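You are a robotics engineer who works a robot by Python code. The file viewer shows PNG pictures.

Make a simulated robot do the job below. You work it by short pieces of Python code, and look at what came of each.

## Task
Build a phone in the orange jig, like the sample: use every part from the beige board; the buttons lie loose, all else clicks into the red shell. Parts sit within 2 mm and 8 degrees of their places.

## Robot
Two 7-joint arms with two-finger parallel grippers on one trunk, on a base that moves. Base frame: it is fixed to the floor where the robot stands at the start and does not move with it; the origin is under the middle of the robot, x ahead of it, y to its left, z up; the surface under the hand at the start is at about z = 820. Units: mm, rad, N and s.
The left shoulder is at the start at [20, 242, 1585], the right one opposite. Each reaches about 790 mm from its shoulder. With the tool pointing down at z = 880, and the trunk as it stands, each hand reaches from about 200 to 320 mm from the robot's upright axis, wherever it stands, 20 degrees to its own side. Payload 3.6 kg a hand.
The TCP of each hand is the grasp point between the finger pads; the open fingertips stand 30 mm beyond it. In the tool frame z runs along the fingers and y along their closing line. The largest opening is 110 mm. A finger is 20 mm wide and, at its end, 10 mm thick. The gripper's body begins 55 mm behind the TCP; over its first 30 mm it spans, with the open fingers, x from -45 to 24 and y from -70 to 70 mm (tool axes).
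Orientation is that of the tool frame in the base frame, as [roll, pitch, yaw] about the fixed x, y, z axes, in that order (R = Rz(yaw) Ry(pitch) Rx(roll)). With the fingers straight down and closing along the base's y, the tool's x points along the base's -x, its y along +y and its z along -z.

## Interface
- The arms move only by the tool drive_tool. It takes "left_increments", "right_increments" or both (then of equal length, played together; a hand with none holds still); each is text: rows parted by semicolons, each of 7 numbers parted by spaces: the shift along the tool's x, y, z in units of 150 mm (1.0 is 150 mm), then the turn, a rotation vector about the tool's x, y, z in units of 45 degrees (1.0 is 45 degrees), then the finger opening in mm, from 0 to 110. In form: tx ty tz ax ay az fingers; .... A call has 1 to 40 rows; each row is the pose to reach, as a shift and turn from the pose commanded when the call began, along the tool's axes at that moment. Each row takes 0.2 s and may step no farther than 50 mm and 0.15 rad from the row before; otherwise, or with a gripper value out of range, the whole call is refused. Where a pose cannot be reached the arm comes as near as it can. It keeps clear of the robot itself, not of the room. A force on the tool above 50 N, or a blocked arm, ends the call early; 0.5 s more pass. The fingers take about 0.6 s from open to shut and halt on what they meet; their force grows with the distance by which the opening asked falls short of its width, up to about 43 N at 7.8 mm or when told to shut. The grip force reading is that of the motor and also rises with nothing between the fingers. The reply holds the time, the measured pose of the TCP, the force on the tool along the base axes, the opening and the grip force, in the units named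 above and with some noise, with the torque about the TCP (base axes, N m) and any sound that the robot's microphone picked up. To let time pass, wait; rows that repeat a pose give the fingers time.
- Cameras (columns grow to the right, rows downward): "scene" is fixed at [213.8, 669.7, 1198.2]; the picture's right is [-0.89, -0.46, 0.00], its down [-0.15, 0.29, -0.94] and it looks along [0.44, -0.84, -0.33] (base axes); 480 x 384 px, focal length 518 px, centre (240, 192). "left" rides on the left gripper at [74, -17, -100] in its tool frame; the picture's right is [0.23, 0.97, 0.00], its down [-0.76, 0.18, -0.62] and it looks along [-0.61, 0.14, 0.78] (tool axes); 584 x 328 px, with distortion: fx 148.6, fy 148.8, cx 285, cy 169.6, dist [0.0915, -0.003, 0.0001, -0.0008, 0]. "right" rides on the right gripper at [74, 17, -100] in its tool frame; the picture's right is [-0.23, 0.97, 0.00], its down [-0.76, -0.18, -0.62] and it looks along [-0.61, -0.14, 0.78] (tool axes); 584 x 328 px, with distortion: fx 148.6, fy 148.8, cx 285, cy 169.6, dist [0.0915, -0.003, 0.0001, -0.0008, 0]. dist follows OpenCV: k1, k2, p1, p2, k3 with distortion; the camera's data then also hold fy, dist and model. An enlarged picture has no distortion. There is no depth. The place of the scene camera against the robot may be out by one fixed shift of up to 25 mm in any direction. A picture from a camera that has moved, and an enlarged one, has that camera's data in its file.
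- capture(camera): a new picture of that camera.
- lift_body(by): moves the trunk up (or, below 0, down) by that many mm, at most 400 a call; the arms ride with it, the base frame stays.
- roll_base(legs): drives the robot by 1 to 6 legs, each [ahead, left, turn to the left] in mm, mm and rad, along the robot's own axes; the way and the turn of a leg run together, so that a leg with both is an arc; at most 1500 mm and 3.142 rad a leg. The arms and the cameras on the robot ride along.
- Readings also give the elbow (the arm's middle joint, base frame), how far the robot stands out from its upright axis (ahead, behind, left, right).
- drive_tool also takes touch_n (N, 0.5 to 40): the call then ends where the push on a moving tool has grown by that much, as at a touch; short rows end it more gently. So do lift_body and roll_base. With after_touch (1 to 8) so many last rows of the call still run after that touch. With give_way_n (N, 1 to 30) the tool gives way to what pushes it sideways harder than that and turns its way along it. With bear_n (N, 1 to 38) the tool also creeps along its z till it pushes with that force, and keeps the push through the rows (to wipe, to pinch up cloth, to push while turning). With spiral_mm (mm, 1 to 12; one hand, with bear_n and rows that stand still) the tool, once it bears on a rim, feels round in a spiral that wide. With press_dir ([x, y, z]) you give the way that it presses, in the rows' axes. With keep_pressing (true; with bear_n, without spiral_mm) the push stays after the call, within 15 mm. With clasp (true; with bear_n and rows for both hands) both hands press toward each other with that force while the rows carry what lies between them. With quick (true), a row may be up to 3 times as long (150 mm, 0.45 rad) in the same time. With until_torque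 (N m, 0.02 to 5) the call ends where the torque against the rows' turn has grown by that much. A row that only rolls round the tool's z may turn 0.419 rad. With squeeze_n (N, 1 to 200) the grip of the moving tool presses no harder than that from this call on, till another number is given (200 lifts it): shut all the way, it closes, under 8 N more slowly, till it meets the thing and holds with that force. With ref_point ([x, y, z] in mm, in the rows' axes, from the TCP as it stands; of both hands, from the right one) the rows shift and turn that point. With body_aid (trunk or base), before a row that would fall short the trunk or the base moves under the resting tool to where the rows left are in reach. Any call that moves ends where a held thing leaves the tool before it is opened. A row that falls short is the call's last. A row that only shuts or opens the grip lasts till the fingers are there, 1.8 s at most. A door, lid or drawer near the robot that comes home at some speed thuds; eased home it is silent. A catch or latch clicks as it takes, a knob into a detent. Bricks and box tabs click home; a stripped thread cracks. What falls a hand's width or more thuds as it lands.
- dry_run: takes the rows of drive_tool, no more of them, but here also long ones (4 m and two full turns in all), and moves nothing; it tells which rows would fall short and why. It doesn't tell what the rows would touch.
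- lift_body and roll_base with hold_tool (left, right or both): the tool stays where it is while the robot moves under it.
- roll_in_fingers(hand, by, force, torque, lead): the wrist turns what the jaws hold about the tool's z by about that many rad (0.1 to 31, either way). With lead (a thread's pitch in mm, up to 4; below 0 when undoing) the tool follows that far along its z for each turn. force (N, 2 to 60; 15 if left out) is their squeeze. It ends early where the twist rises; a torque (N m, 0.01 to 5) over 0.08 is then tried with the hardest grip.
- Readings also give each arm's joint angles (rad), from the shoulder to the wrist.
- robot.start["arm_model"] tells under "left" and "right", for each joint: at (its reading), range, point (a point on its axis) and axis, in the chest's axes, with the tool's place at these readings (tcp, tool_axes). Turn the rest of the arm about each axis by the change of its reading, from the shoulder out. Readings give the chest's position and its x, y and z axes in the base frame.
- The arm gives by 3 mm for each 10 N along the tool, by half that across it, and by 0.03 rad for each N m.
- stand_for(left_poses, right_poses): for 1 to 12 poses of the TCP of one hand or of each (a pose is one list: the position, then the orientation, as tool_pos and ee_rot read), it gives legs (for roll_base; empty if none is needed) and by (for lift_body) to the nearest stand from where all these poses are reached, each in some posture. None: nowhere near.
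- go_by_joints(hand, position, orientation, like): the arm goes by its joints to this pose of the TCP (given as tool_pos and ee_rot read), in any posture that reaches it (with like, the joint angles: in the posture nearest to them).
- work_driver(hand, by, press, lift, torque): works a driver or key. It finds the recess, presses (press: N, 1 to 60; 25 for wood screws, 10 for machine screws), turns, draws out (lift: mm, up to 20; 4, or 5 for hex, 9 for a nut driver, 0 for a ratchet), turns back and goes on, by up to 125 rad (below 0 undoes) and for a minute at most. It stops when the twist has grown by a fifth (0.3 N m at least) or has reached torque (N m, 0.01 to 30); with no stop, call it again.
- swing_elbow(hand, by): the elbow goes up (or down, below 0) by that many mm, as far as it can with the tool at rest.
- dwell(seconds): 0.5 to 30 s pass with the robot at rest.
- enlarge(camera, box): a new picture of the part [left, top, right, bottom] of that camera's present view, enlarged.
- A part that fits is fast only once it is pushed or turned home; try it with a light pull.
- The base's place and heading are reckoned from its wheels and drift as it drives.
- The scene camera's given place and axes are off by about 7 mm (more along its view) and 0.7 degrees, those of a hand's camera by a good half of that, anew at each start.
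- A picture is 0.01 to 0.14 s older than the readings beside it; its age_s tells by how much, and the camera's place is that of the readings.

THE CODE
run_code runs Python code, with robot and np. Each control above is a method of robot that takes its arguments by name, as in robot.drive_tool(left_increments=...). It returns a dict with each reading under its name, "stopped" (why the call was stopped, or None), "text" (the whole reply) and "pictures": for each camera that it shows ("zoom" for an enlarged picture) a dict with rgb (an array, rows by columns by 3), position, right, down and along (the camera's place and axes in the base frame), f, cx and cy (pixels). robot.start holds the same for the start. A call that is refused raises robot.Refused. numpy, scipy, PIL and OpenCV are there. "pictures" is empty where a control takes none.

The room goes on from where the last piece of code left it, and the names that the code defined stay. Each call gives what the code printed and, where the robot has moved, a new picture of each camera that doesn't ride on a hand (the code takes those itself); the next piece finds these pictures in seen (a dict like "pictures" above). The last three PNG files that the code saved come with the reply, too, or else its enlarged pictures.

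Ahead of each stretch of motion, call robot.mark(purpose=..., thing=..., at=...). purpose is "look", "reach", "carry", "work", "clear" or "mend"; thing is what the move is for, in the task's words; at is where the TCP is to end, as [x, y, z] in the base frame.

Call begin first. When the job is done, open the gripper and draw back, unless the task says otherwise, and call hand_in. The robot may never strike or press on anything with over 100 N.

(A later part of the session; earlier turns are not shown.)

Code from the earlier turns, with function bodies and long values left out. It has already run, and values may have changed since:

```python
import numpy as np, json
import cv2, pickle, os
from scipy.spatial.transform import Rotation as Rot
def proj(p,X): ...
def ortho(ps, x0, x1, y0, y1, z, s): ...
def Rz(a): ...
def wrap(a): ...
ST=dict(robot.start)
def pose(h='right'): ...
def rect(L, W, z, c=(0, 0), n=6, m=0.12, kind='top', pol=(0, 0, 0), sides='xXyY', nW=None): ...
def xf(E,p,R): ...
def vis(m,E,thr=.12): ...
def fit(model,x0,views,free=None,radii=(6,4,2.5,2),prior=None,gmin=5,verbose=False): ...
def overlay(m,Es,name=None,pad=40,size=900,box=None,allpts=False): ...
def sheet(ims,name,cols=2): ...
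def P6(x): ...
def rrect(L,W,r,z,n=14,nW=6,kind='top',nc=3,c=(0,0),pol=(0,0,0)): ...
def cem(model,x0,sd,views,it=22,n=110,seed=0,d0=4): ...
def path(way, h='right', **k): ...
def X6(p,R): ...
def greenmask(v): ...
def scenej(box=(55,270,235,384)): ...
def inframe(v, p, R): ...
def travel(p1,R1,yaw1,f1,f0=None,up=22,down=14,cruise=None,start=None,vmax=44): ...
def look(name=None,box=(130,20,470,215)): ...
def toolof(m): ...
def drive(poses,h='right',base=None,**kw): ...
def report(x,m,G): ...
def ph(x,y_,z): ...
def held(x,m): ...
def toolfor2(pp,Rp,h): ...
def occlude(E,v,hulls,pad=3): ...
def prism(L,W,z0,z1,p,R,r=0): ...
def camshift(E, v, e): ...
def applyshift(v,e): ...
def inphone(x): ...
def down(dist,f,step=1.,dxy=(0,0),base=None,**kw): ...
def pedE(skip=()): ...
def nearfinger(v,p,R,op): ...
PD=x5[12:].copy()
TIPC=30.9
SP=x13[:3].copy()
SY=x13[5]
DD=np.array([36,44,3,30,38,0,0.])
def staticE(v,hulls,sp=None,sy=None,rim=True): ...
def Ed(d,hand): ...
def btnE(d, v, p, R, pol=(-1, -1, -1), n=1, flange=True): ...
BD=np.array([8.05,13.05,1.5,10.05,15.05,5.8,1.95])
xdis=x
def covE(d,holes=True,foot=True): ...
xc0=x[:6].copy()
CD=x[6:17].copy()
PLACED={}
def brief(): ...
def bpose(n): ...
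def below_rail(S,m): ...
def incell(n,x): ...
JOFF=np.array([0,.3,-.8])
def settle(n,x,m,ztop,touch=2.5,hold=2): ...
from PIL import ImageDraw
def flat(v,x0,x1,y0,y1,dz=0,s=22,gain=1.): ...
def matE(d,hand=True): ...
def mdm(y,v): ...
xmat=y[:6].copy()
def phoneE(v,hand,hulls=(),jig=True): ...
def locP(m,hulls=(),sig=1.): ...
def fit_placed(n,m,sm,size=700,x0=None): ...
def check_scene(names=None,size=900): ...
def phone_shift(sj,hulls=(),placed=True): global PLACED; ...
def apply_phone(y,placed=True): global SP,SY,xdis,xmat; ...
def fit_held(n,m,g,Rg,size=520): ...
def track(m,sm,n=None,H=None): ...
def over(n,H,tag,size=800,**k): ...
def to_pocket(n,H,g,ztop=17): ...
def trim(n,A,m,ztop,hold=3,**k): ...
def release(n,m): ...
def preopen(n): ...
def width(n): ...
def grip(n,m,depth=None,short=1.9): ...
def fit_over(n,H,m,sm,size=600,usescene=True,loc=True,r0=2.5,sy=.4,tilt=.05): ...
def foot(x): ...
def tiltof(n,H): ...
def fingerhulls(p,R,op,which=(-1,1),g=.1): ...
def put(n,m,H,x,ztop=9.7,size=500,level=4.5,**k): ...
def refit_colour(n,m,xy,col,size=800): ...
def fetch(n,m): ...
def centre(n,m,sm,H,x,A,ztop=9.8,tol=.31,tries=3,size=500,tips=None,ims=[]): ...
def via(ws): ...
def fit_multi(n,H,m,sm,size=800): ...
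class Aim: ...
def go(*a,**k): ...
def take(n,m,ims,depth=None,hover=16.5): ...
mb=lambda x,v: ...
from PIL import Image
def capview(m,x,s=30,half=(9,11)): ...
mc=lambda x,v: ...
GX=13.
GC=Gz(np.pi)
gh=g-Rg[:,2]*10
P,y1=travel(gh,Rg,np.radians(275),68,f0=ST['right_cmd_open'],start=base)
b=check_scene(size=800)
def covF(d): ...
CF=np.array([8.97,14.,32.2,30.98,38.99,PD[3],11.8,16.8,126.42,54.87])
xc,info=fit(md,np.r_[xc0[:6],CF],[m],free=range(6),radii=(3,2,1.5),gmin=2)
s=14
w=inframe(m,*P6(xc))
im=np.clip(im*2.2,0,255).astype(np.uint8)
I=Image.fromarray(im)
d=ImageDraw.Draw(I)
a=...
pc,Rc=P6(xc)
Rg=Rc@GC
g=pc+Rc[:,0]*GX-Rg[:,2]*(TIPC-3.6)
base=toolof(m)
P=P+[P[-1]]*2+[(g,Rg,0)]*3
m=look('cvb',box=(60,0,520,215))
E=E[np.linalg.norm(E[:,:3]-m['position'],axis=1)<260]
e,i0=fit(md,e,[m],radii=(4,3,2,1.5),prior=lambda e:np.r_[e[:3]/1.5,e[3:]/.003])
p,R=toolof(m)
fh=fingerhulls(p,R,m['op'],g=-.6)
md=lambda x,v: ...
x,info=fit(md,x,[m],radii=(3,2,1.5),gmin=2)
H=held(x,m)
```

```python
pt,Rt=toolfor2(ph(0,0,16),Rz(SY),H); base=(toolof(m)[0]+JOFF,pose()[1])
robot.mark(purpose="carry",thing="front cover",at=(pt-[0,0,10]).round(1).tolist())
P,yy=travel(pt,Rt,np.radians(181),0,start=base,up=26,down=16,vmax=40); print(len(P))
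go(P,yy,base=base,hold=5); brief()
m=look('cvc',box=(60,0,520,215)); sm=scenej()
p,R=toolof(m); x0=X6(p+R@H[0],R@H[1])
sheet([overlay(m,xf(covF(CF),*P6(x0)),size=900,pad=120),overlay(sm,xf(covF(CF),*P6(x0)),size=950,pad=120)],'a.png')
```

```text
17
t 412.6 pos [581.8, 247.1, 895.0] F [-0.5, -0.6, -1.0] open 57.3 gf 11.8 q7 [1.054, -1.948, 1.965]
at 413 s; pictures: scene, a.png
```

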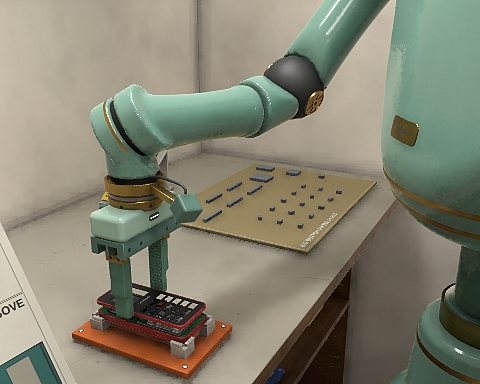

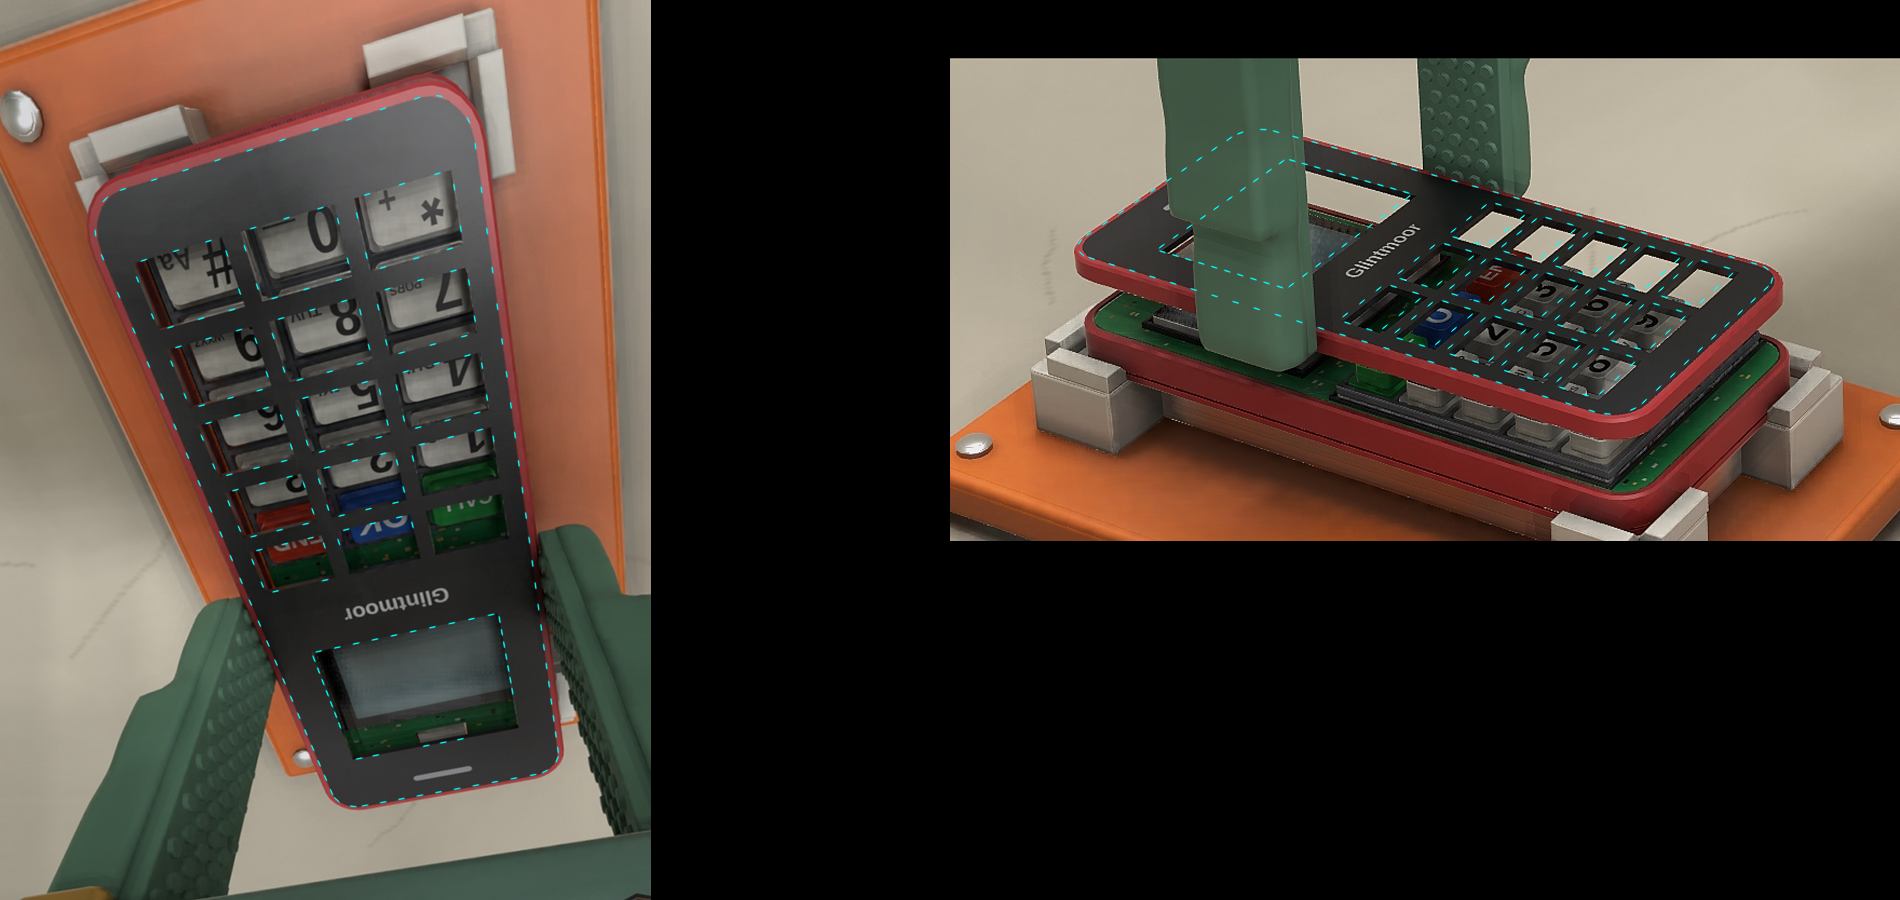

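```python
def through(E,v,xcov,th=2.,pad=.35):
    # keep only the points seen through a hole or the window of the cover, or beside it
    pc,Rc=P6(xcov); c=Rc.T@(v['position']-pc); X=(E[:,:3]-pc)@Rc; ok=np.ones(len(E),bool); out=np.ones(len(E),bool); idx=[]
    for z in(0,-th):
        Q=X+(c-X)*((z-X[:,2])/(c[2]-X[:,2]))[:,None]; Q=np.where((X[:,2]<z)[:,None],Q,X)
        i=np.clip(np.round((Q[:,0]-PD[3])/11.8),-2,2); j=np.clip(np.round(Q[:,1]/16.8),-1,1)
        h=(abs(Q[:,0]-PD[3]-11.8*i)<4.5-pad)&(abs(Q[:,1]-16.8*j)<7-pad); w=(abs(Q[:,0]-32.2)<15.5-pad)&(abs(Q[:,1])<19.5-pad)
        idx.append(np.where(w,99,i*3+j)); ok&=h|w
    ok&=idx[0]==idx[1]; E=E.copy(); E[~ok,6:12]=0; return E
def capsE(v,n=2):
    return np.vstack([btnE(BD,v,*P6(x),(-1,-1,-1) if len(k)==1 else (0,0,0),n=n,flange=False) for k,x in PLACED.items()])
def covhull(x,g=1.): return prism(130+g,58+g,-5,.3,*P6(x),8)
def measure(m,sm,H,size=900,caps=True,pad=.35):
    m['mask']=None; sm['mask']=None; op=m['op']; p,R=toolof(m); x0=X6(p+R@H[0],R@H[1]); fh=fingerhulls(p,R,op,g=-.6)
    S=below_rail(staticE(m,[covhull(x0,3)]+fh),m); S=S[vis(m,S)[0]]; ms=lambda e,v: camshift(S,v,e)
    e=cem(ms,np.zeros(6),[1,1,1,0,0,0],[m],it=10,n=60,d0=5)
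    e,i0=fit(ms,e,[m],radii=(4,3,2,1.5),gmin=3,prior=lambda e:np.r_[e[:3]/2,e[3:]/.003]); applyshift(m,e); e0=e
    p,R=toolof(m); x0=X6(p+R@H[0],R@H[1]); EC=covF(CF); oc={id(m):nearfinger(m,p,R,op),id(sm):nearfinger(sm,p,R,op)}
    part=lambda x,v: occlude(xf(EC,*P6(x)),v,oc[id(v)],pad=3)
    x,i1=fit(part,x0,[m],radii=(3,2,1.5),gmin=2)
    if caps:
        C=through(np.vstack([capsE(m),xf(Ed(DD,True)[48:104],*P6(xdis))]),m,x,pad=pad); C=C[vis(m,C)[0]]; S=np.vstack([S,C])
    md=lambda x,v: camshift(np.vstack([part(x,v),S]),v,x[6:12]) if v is m else part(x,v)
    x,info=fit(md,np.r_[x,np.zeros(6)],[m,sm],radii=(3,2,1.5),gmin=2,prior=lambda x:np.r_[(x[6:9]+e0[:3])/2,(x[9:12]+e0[3:])/.003])
    applyshift(m,x[6:12]); h=held(x,m); a,b=inphone(x); k=Rz(-xmat[5])@(P6(x)[0]+P6(x)[1][:,0]*PD[3]-P6(xmat)[0]); k[2]+=xmat[2]-SP[2]
    print('cover in phone',a,b,'| holes on mat',k,'yaw %.2f'%np.degrees(wrap(x[5]-xmat[5])),info['n'],'%.2f %.2f'%(info['med'],info['inl']),'| in tool',h[0],np.degrees(Rot.from_matrix(h[1]@GC).as_rotvec()),'| cam',e0[:3],x[6:9],(e0[3:]+x[9:12])*1e3)
    return x[:6],h,[overlay(m,[part(x,m),S],size=size,pad=10),overlay(sm,part(x,sm),size=size,pad=60)]
x,H1,ims=measure(m,sm,H,size=950); sheet(ims,'a.png')
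print('mat in phone',inphone(xmat),'display',inphone(xdis)); print({k:incell(k,v)[0][:2].round(2).tolist() for k,v in PLACED.items()})
```

```text
cover in phone [ 1.77 -0.52 15.07] [0.06 0.09 0.06] | holes on mat [ 1.58 -0.68 15.11] yaw -0.00 [580, 217] 0.18 0.97 | in tool [12.88 -0.2  26.53] [ 1.06 -0.03  0.03] | cam [-0.51 -0.54 -0.48] [ 0.1  -0.05  0.11] [ 1.84  0.75 -0.85]
mat in phone (array([-26.6 ,   0.13,   2.89]), array([0.  , 0.  , 0.07])) display (array([32.47,  0.16,  2.6 ]), array([0.04, 0.04, 0.42]))
{'7': [-0.07, 0.22], '4': [0.03, -0.07], '1': [0.16, 0.22], 'CALL': [0.32, -0.3], '*': [0.29, 0.02], '5': [0.18, 0.19], '0': [-0.12, 0.07], 'OK': [0.06, 0.31], '8': [0.0, 0.3], '2': [0.09, -0.12], 'END': [0.23, -0.03], '6': [0.31, -0.02], '#': [0.39, -0.2], '3': [-0.06, 0.27], '9': [0.18, 0.4]}
at 413 s; pictures: a.png
```

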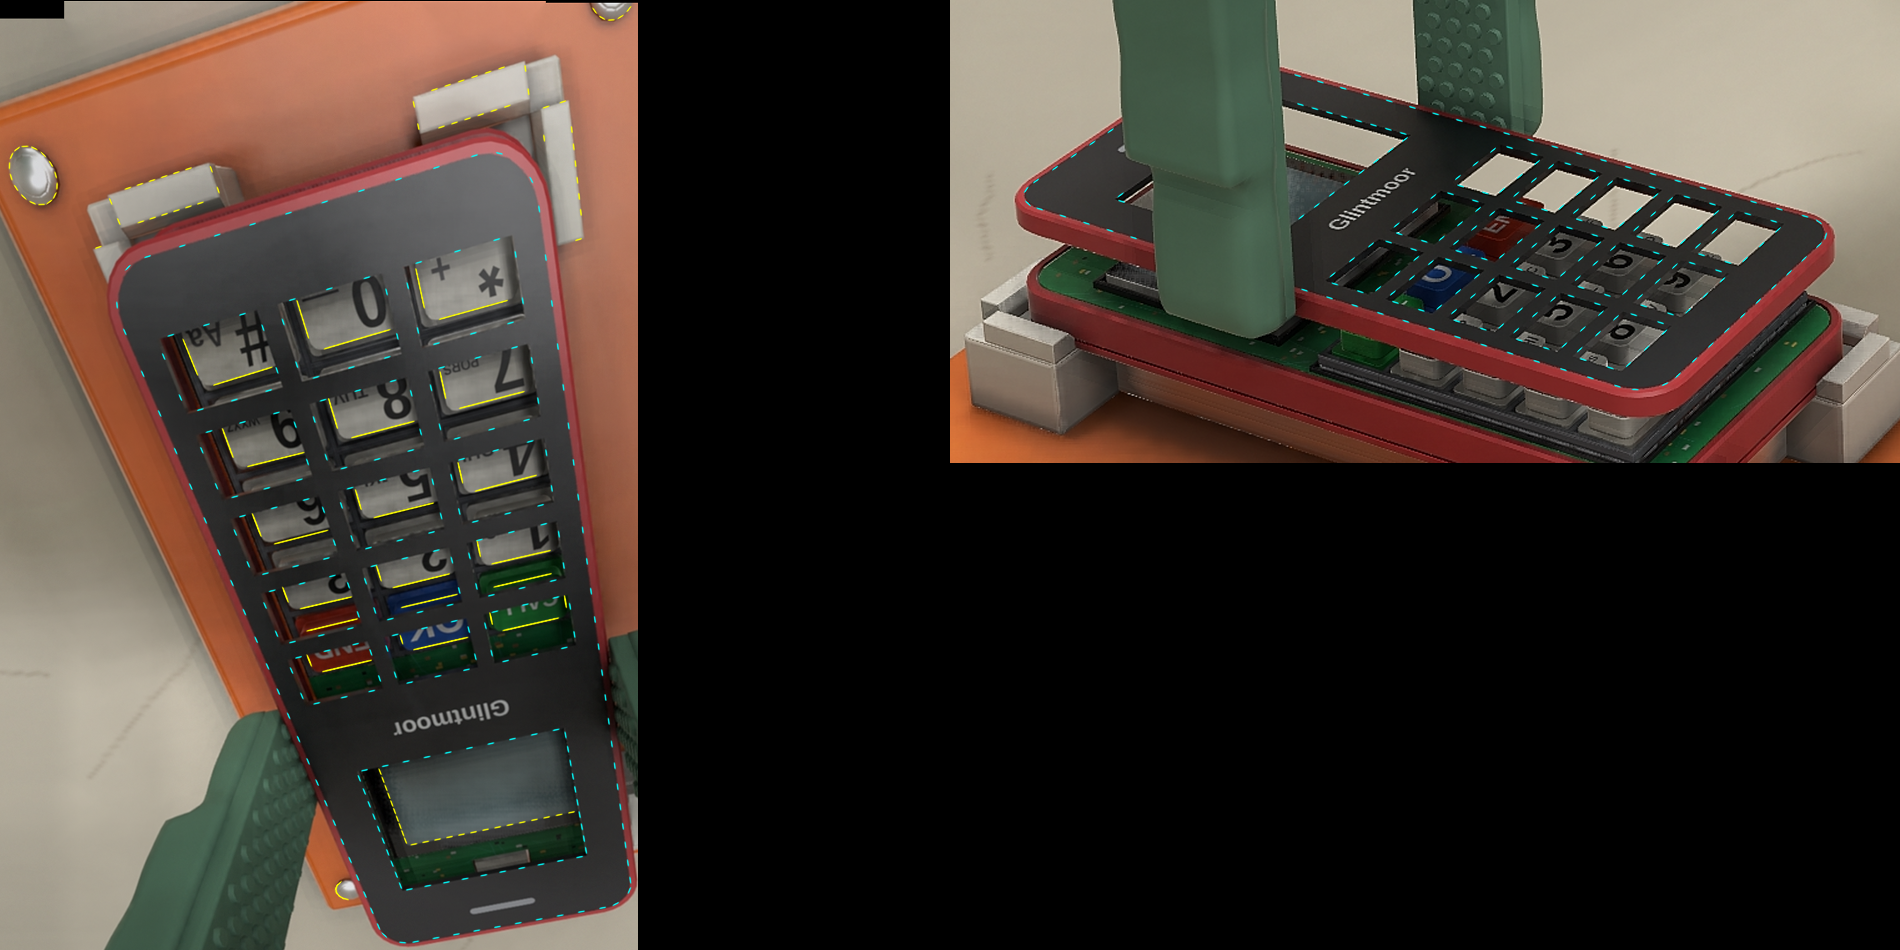

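```python
def side(v,x,y0,x0,x1,z0,z1,s=30):
    # rectified view of the plane y=y0 of frame x; right = -x, up = +z
    p,R=P6(x); xx,zz=np.meshgrid(x1-(np.arange(int((x1-x0)*s))+.5)/s,z1-(np.arange(int((z1-z0)*s))+.5)/s)
    X=np.stack([xx.ravel(),np.full(xx.size,y0),zz.ravel()],1)@R.T+p; uv=proj(v,X).reshape(*xx.shape,2).astype(np.float32)
    I=Image.fromarray(np.clip(cv2.remap(v['rgb'],uv[...,0],uv[...,1],cv2.INTER_CUBIC)*1.5,0,255).astype(np.uint8)); d=ImageDraw.Draw(I)
    for z in range(int(np.ceil(z0)),int(z1)+1): d.line([(0,(z1-z)*s),(14,(z1-z)*s)],fill=(0,255,255)); d.text((18,(z1-z)*s-5),str(z),fill=(0,255,255)); d.line([(I.width//2,(z1-z)*s),(I.width//2+8,(z1-z)*s)],fill=(0,255,255))
    return np.array(I)
xp=np.r_[SP,0,0,SY]
sheet([side(sm,x,29,-50,-22,-8,3),side(sm,x,-23.8,-50,-22,-8,3),side(sm,xp,29,-30,-2,-11,4),side(sm,xp,29,20,48,-11,4)],'a.png')
```

```text
at 413 s; pictures: a.png
```

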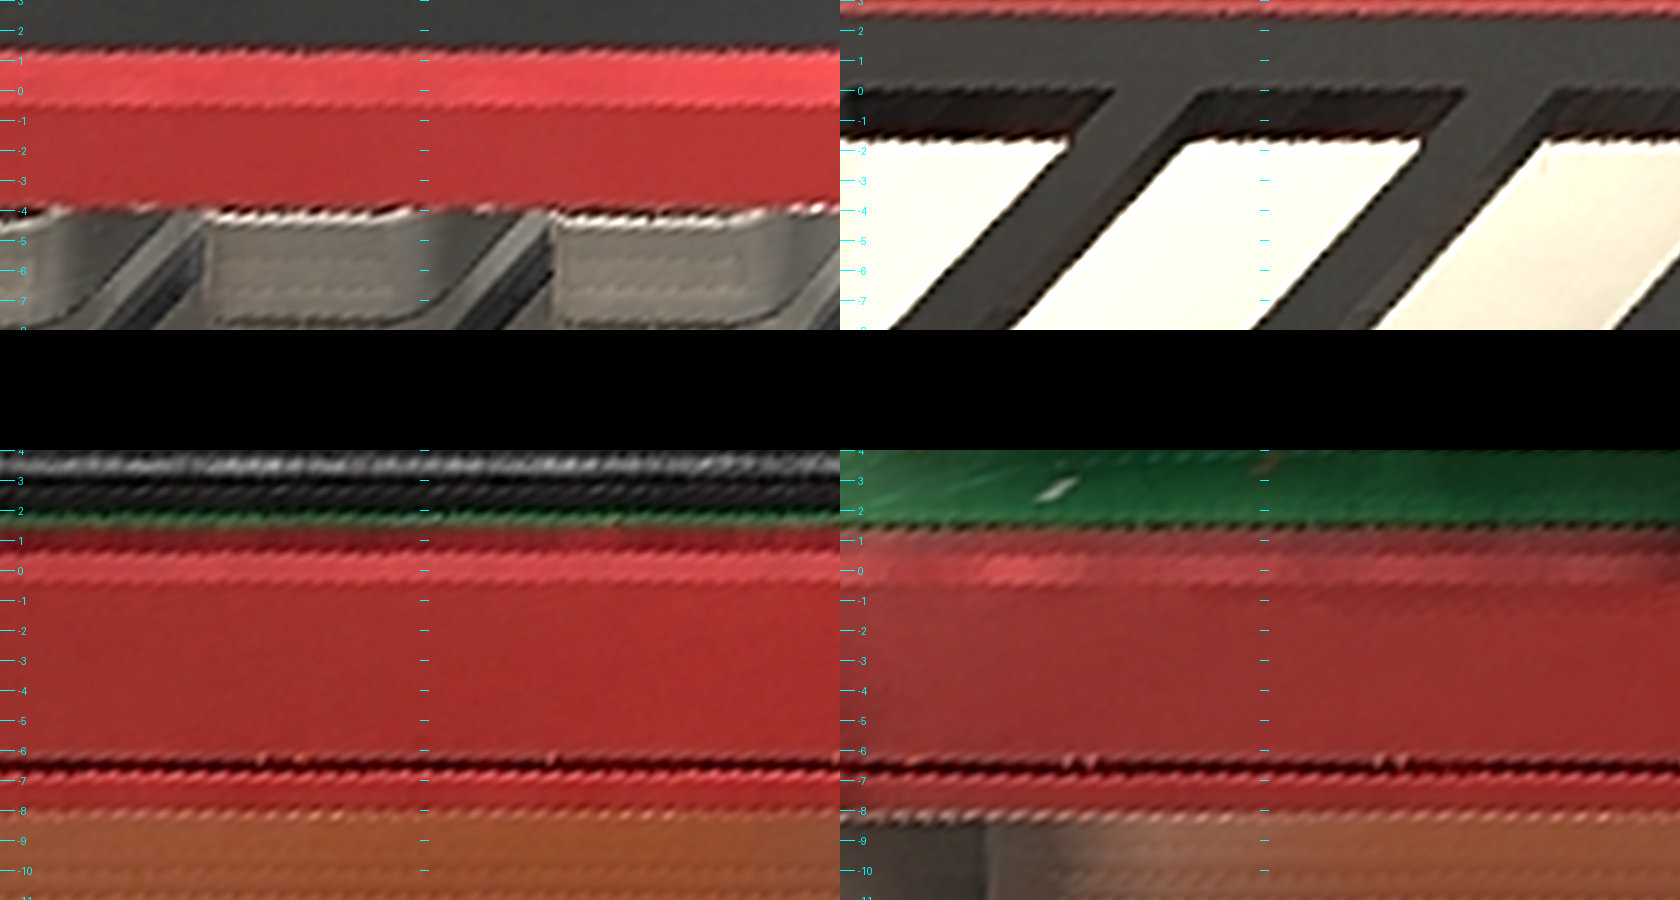

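```python
H=H1; GOAL=np.array([.10,.06])
def holes(x):
    pb,Rb=P6(x); k=Rz(-xmat[5])@(pb+Rb[:,0]*PD[3]-P6(xmat)[0]); k[2]+=xmat[2]-SP[2]
    return np.r_[k,np.degrees(Rot.from_matrix(Rz(-xmat[5])@Rb).as_euler('xyz'))]
def shifted(m,x,d):
    # tool pose that moves the middle of the hole grid by d[:3] and turns the cover by d[3:] degrees about it (mat axes)
    p,R=toolof(m); pb,Rb=P6(x); c=pb+Rb[:,0]*PD[3]; Rm=Rz(xmat[5]); Q=Rot.from_rotvec(Rm@np.radians(d[3:])).as_matrix()
    return c+Rm@d[:3]+Q@(p-c),Q@R
CC=np.zeros(6); SEEN=[holes(x)-CC]
d=np.r_[GOAL,9.5,0,0,0]-holes(x); print('move',d); base=toolof(m); pt,Rt=shifted(m,x,d); CC=CC+d
P=path([(pt+[0,0,2.5],Rt,0),(pt,Rt,0)],start=base,vmax=4,wmax=.04,ramp=1.5,round_mm=1); drive(P+[P[-1]]*4,base=base); brief()
m=look('cvd',box=(60,0,520,215)); sm=scenej(); x,H1,ims=measure(m,sm,H,size=950); SEEN.append(holes(x)-CC); sheet(ims,'a.png')
```

```text
move [-1.48  0.74 -5.61 -0.06 -0.09  0.  ]
t 414.1 pos [579.8, 249.2, 888.4] F [0.3, -0.6, 0.4] open 57.3 gf 12.3 q7 [1.038, -1.92, 1.951]  
cover in phone [0.35 0.88 9.46] [-0.01  0.11  0.03] | holes on mat [0.16 0.73 9.51] yaw -0.04 [591, 215] 0.21 0.95 | in tool [12.91 -0.2  26.49] [1.04 0.   0.03] | cam [ 0.23 -0.32  0.42] [0.15 0.03 0.12] [ 0.04  0.63 -0.97]
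at 414 s; pictures: scene, a.png
```

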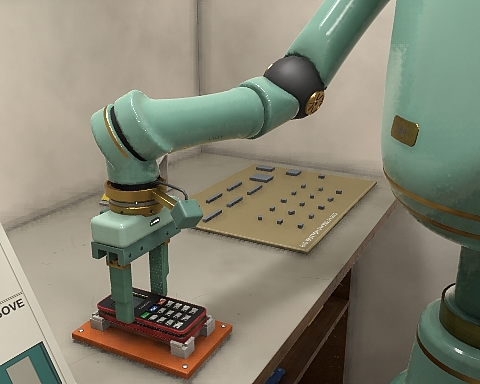

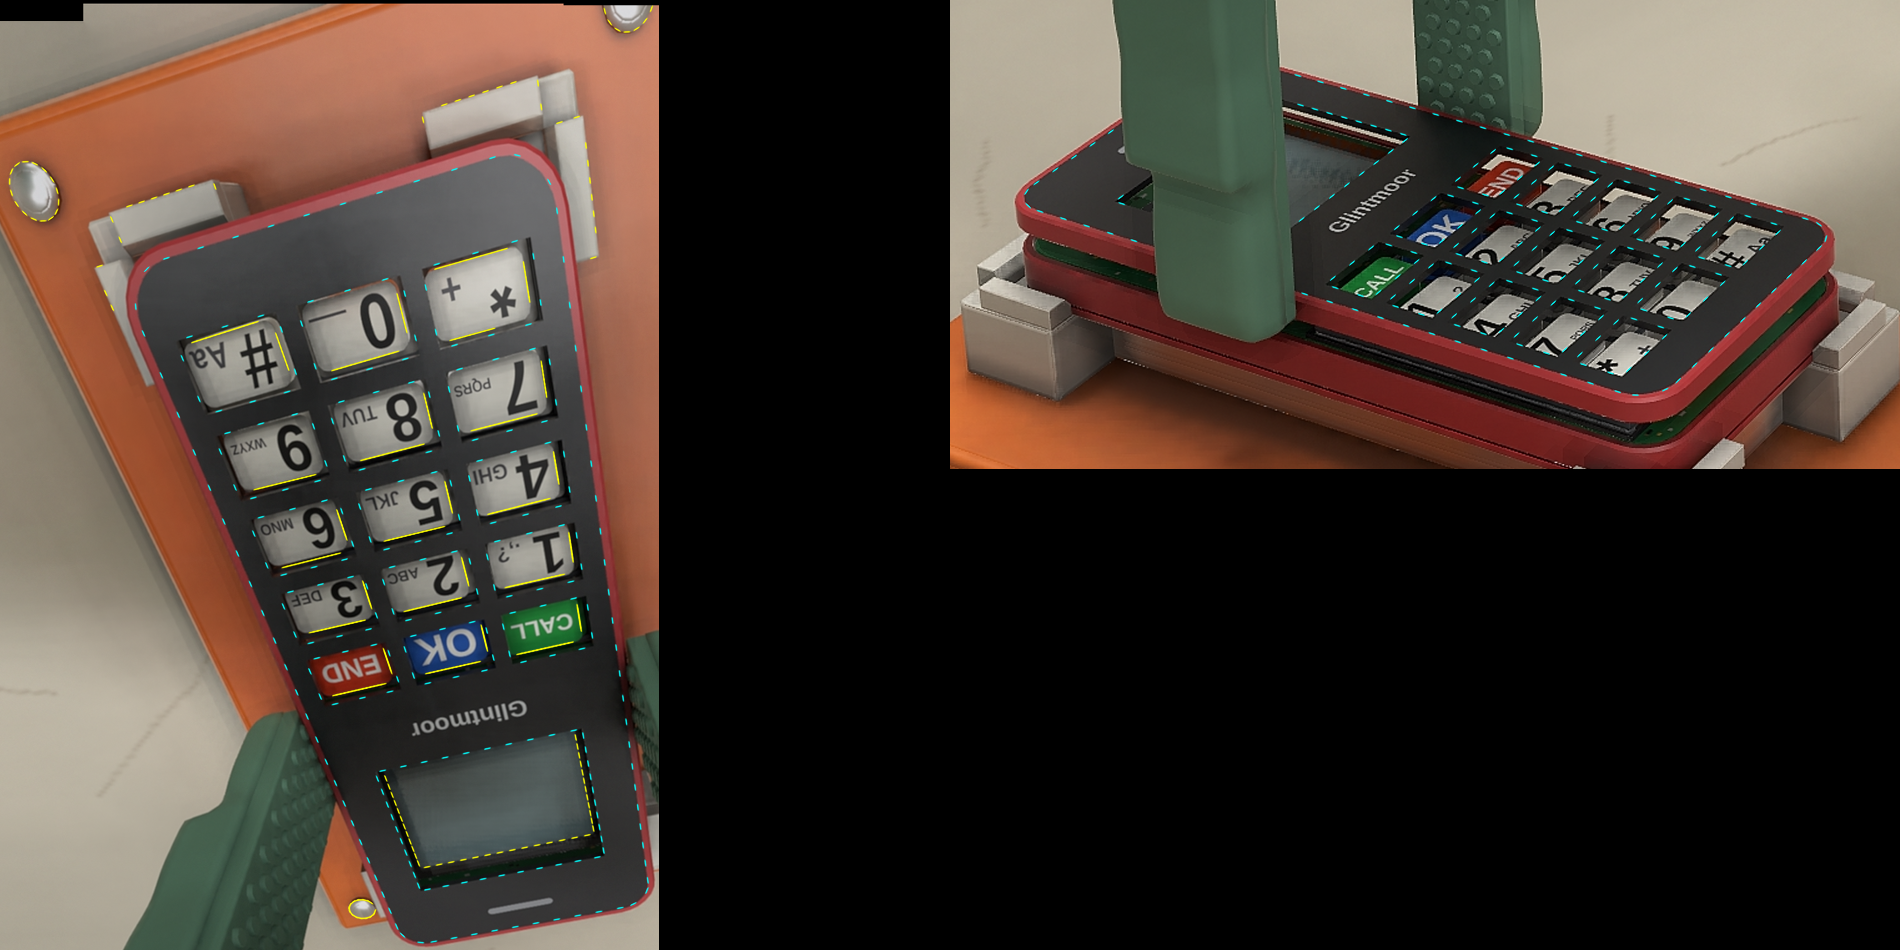

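```python
now=CC+.35*SEEN[0]+.65*SEEN[1]; now[2:]=holes(x)[2:]
d=np.r_[GOAL,7.6,0,0,0]-now; d[3:]=0; print('move',d); base=toolof(m); CC=CC+d
zs=np.r_[-.5,-.6,np.linspace(-.9,d[2],4)]
P=[(*shifted(m,x,np.r_[d[:2],z,0,0,0]),0) for z in zs]
drive(P+[P[-1]]*3,base=base,touch_n=4); brief(); print([l for l in ST['text'].split('\n') if 'mean' in l or 'torque' in l][-3:])
m=look('cve',box=(60,0,520,215)); sm=scenej(); x,H1,ims=measure(m,sm,H,size=950,pad=.2); SEEN.append(holes(x)-CC); sheet(ims,'a.png')
```

```text
move [-0.04 -0.44 -1.91  0.    0.    0.  ]
t 416.1 pos [580.3, 248.5, 888.5] F [0.2, 0.1, -0.7] open 57.3 gf 12.2 q7 [1.035, -1.913, 1.948]  
['left_mean force: [0.21, -0.16, -0.03]', 'right_mean force: [-0.16, 0.48, -0.3]']
cover in phone [0.35 0.37 7.75] [0.01 0.09 0.06] | holes on mat [0.16 0.2  7.8 ] yaw -0.00 [768, 226] 0.25 0.95 | in tool [12.9  -0.21 26.48] [ 1.01 -0.04  0.03] | cam [-0.1  -0.44 -0.62] [0.19 0.12 0.08] [ 0.35  1.4  -0.31]
at 416 s; pictures: scene, a.png
```

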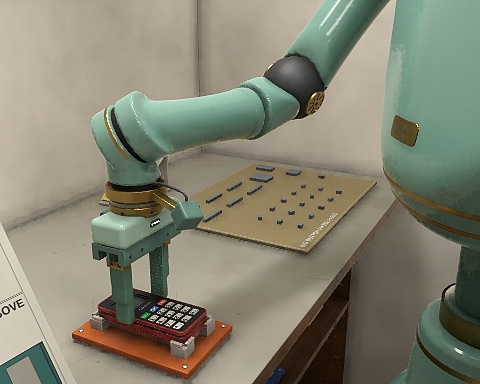

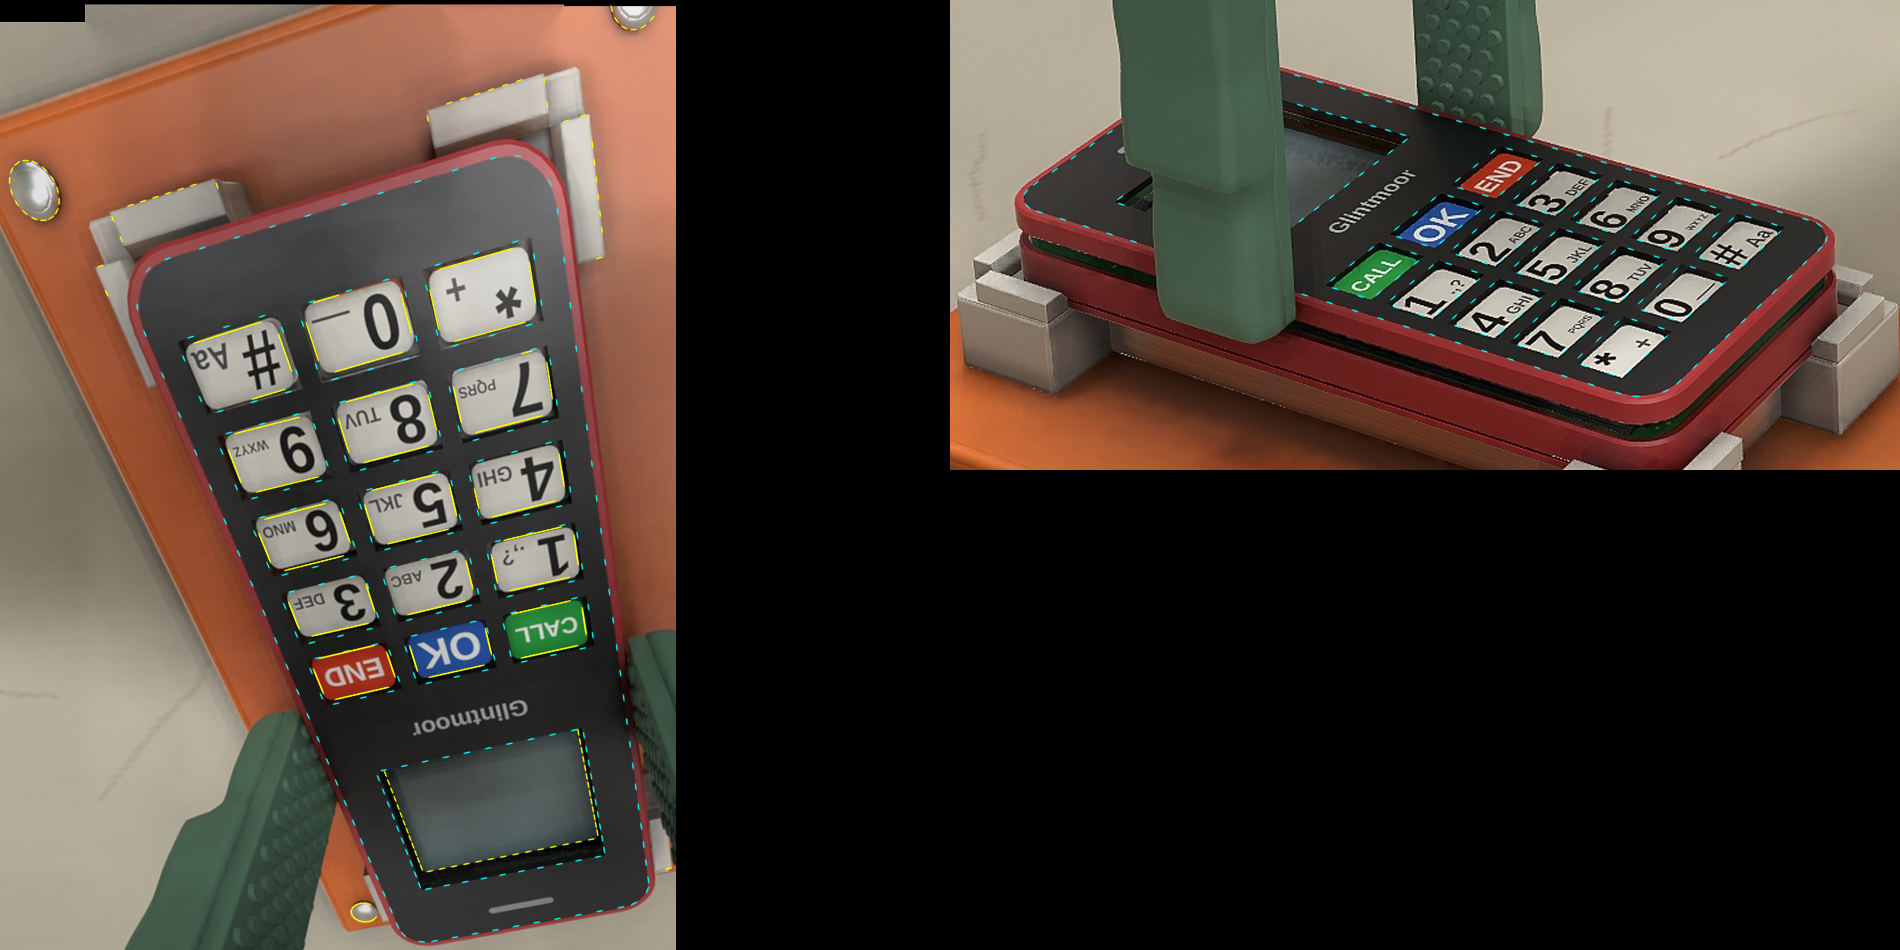

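```python
d=np.array([-.1,-.15,-2.1,0,0,0]); base=toolof(m); CC=CC+d
P=[(*shifted(m,x,d*s),0) for s in np.linspace(0,1,5)[1:]]
drive(P+[P[-1]]*3,base=base,touch_n=4); brief(); print([l for l in ST['text'].split('\n') if 'right_mean' in l or 'right_torque' in l or 'heard' in l])
m=look('cvf',box=(60,0,520,215)); sm=scenej(); x,H1,ims=measure(m,sm,H,size=950,caps=False); SEEN.append(holes(x)-CC)
sheet([ims[0],np.vstack([ims[1],side(sm,xp,29,-32,-2,-5,10,s=950/30)[:,:950]])],'a.png')
```

```text
t 417.7 pos [580.4, 247.6, 885.2] F [-0.7, -0.5, -0.1] open 57.3 gf 12.4 q7 [1.031, -1.904, 1.943]  
['right_mean force: [0.32, 0.14, -0.1]']
cover in phone [ 0.19 -0.08  5.86] [0.02 0.13 0.05] | holes on mat [ 0.   -0.24  5.92] yaw -0.02 [273, 196] 0.18 0.93 | in tool [12.89 -0.17 26.5 ] [1.13 0.06 0.03] | cam [-0.16 -0.48  0.38] [ 0.02 -0.23  0.13] [ 2.66 -0.12 -0.92]
at 418 s; pictures: scene, a.png
```

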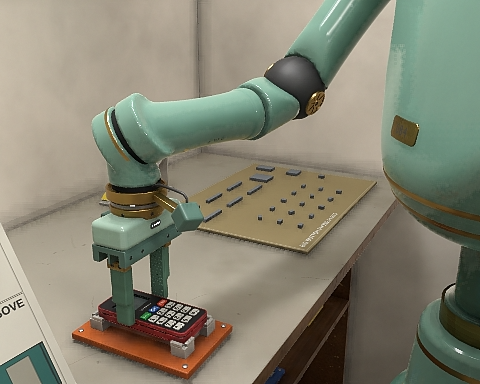

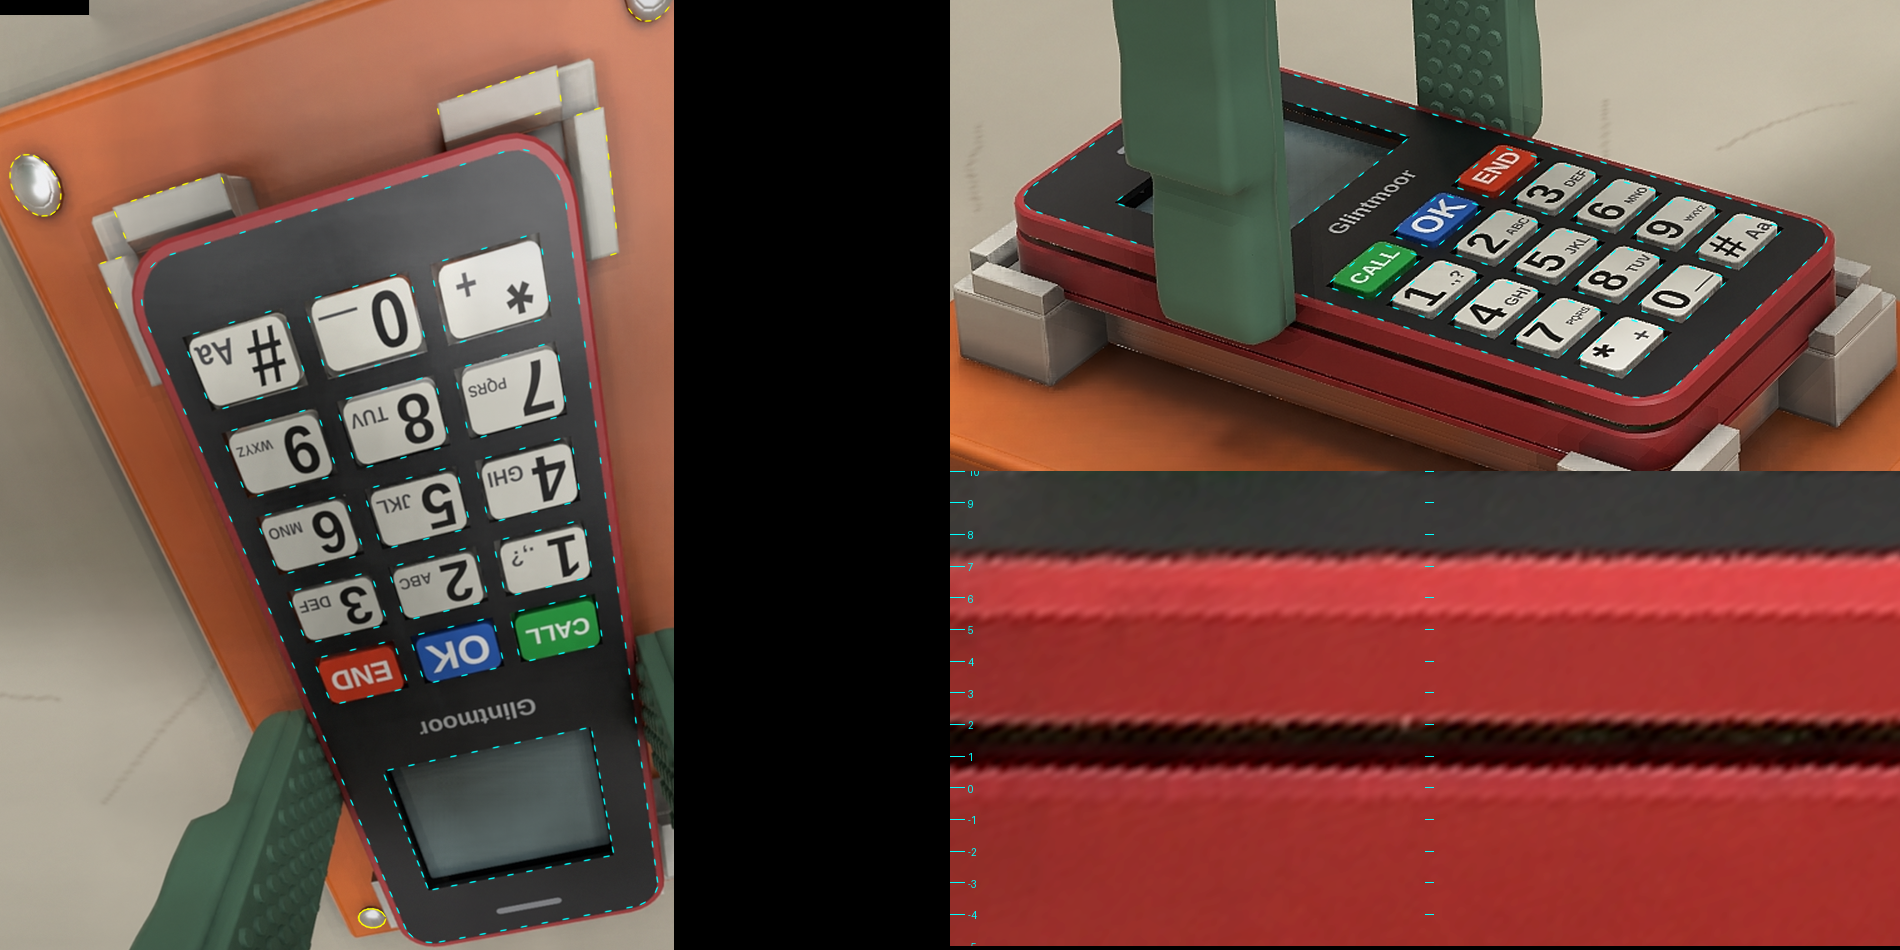

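```python
p,R=toolof(m); base=(p,R); Rv=Rz(SY)@GC
robot.mark(purpose="work",thing="front cover",at=(p+[0,0,3]).round(1).tolist())
q=lambda z: p+Rz(SY)@np.array([.4*min(1,z/7),0,0])+[0,0,z]
half=Rot.from_rotvec(Rot.from_matrix(Rv@R.T).as_rotvec()/2).as_matrix()@R
P=[(p,R,65),(q(2.5),R,65),(q(5.5),half,65),(q(7.5),Rv,65),(q(7.5),Rv,65),(q(7.5),Rv,65),(q(7.5),Rv,42)]
drive(P,base=base,squeeze_n=200); brief()
m=look('cvg',box=(60,0,520,215)); sm=scenej()
Hn=held(np.r_[x[:2],x[2]-.1,x[3:]],m); x,H1,ims=measure(m,sm,Hn,size=950,caps=False)
p,R=toolof(m); print('tips in phone',Rz(-SY)@(p+R[:,2]*TIPC-SP),np.degrees(Rot.from_matrix(Rv.T@R).as_rotvec()))
sheet([ims[0],np.vstack([ims[1],side(sm,xp,29,-32,-2,-5,10,s=950/30)[:,:950]])],'a.png')
```

```text
t 419.7 pos [580.2, 248.0, 893.0] F [1.3, -0.3, -0.4] open 42.2 gf 0.0 q7 [1.049, -1.963, 1.979]  
cover in phone [ 0.22 -1.43  5.86] [0.22 0.04 0.09] | holes on mat [ 0.03 -1.61  5.88] yaw 0.02 [184, 149] 0.22 0.92 | in tool [13.08 -0.49 33.27] [-0.49  0.09 -0.29] | cam [-0.18 -1.44 -0.41] [ 0.05 -0.2   0.14] [ 2.72  0.63 -0.14]
tips in phone [13.3  -0.98  8.25] [ 0.27 -0.05  0.21]
at 420 s; pictures: scene, a.png
```

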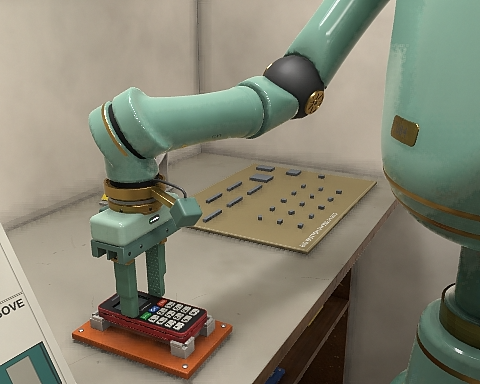

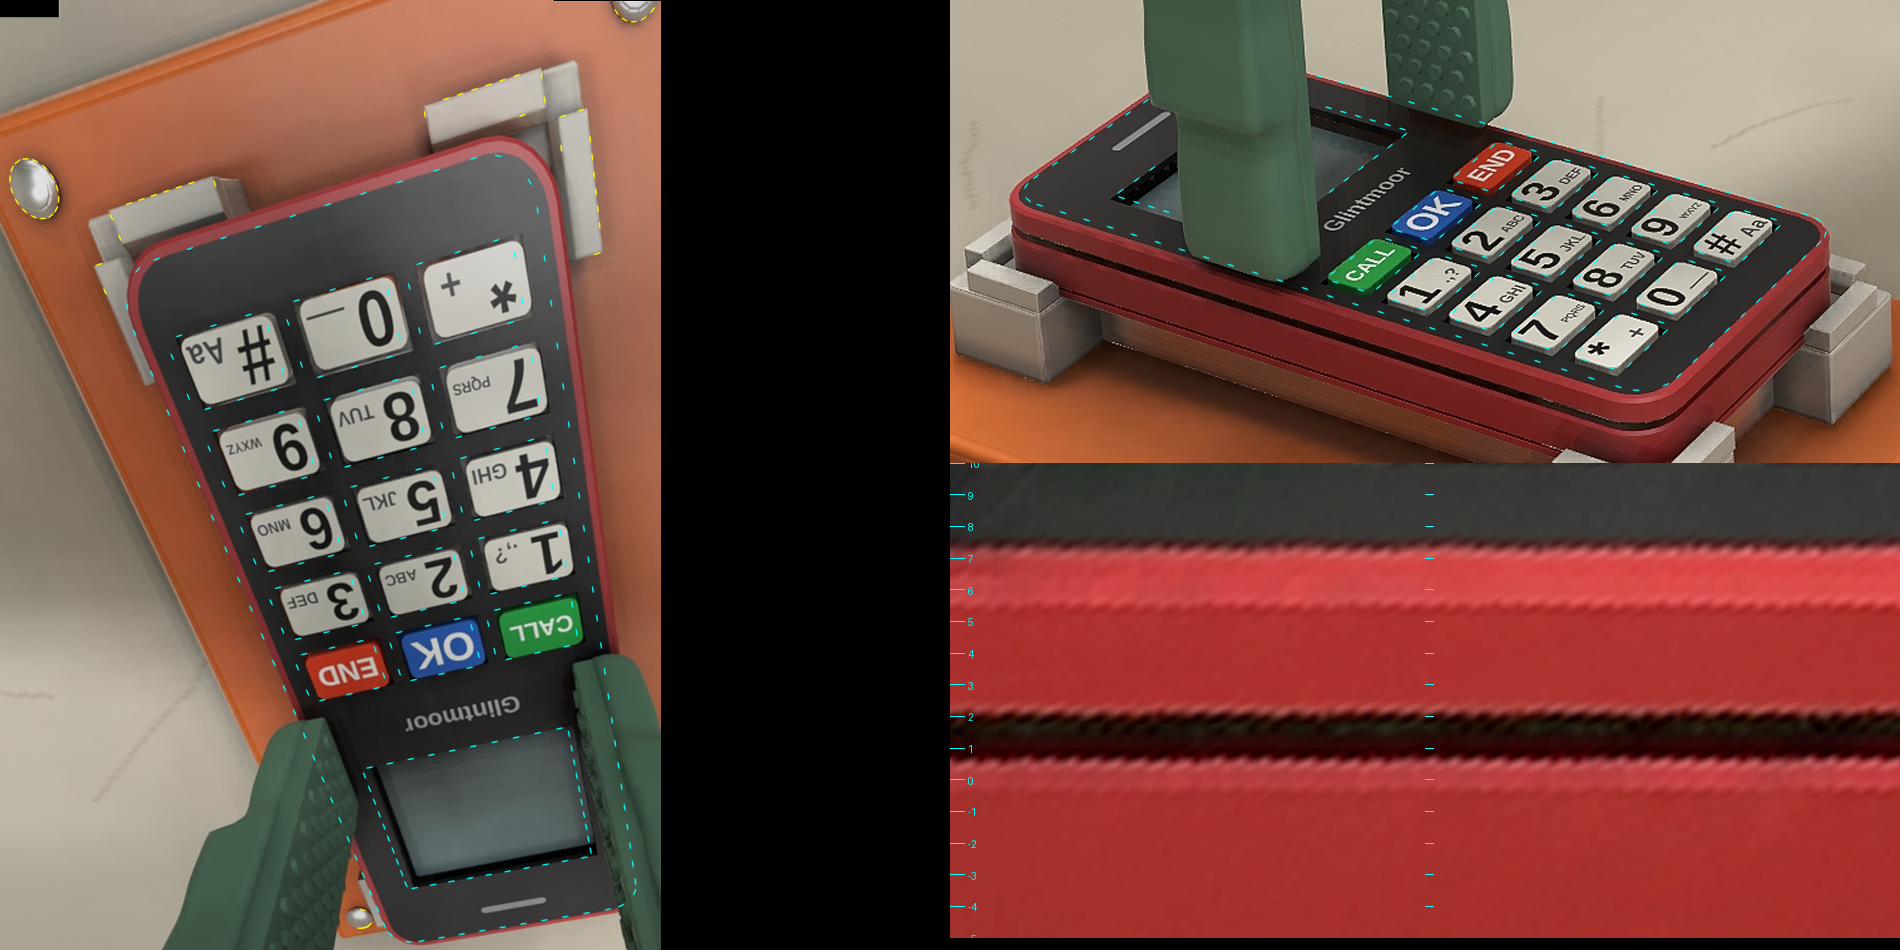

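```python
base=toolof(m); robot.mark(purpose="work",thing="front cover",at=(base[0]-[0,0,4]).round(1).tolist())
down(11.2,42,step=.7,dxy=(-.2,.8),base=base,touch_n=14); brief(); print([l for l in ST['text'].split('\n') if 'right_mean' in l or 'right_torque' in l or 'heard' in l])
m=look('cvh',box=(60,0,520,215)); sm=scenej()
def cover_scene(sm,m,z0):
    p,R=toolof(m); fh=fingerhulls(p,R,m['op'],g=-.8); sm['mask']=None
    EC=np.vstack([rect(30.98,38.99,0,(32.2,0),n=10,m=1.5),rrect(126.42,54.87,6,0,n=24,nW=10,nc=2,pol=(1,0,0))])
    md=lambda x,v: occlude(xf(EC,*P6(x)),v,fh,pad=3); x0=np.r_[ph(.2,0,z0),0,0,SY]
    x=cem(md,x0,[.3,.3,.6,0,0,0],[sm],it=10,n=60,d0=4)
    x,info=fit(md,x,[sm],radii=(3,2,1.5),gmin=2,prior=lambda x:np.r_[(x[:2]-x0[:2])/.1,wrap(x[5]-x0[5])/.002]); print('cover (scene)',*inphone(x),info['n'],'%.2f'%info['med']); return x,overlay(sm,md(x,sm),size=1000,pad=60)
x,im=cover_scene(sm,m,5.2)
Image.fromarray(np.vstack([im[:,:990],side(sm,xp,29,-50,-17,-5,10,s=30)[:,:990]])).save('a.png')
```

```text
t 423.1 pos [581.0, 248.9, 888.3] F [-0.1, 0.7, 1.8] open 42.4 gf 0.4 q7 [1.037, -1.939, 1.962] stopped in row 15 (right hand): the force on the tool changed by as much as was asked; the commanded pose now lies on the row's line, as far along as the tool got ['heard: snap', "stopped in row 15 (right hand): the force on the tool changed by as much as was asked; the commanded pose now lies on the row's line, as far along as the tool got"]
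['heard: snap']
cover (scene) [ 0.61 -0.    4.54] [ 0.1  -0.01  0.02] [79] 0.08
at 423 s; pictures: scene, a.png
```

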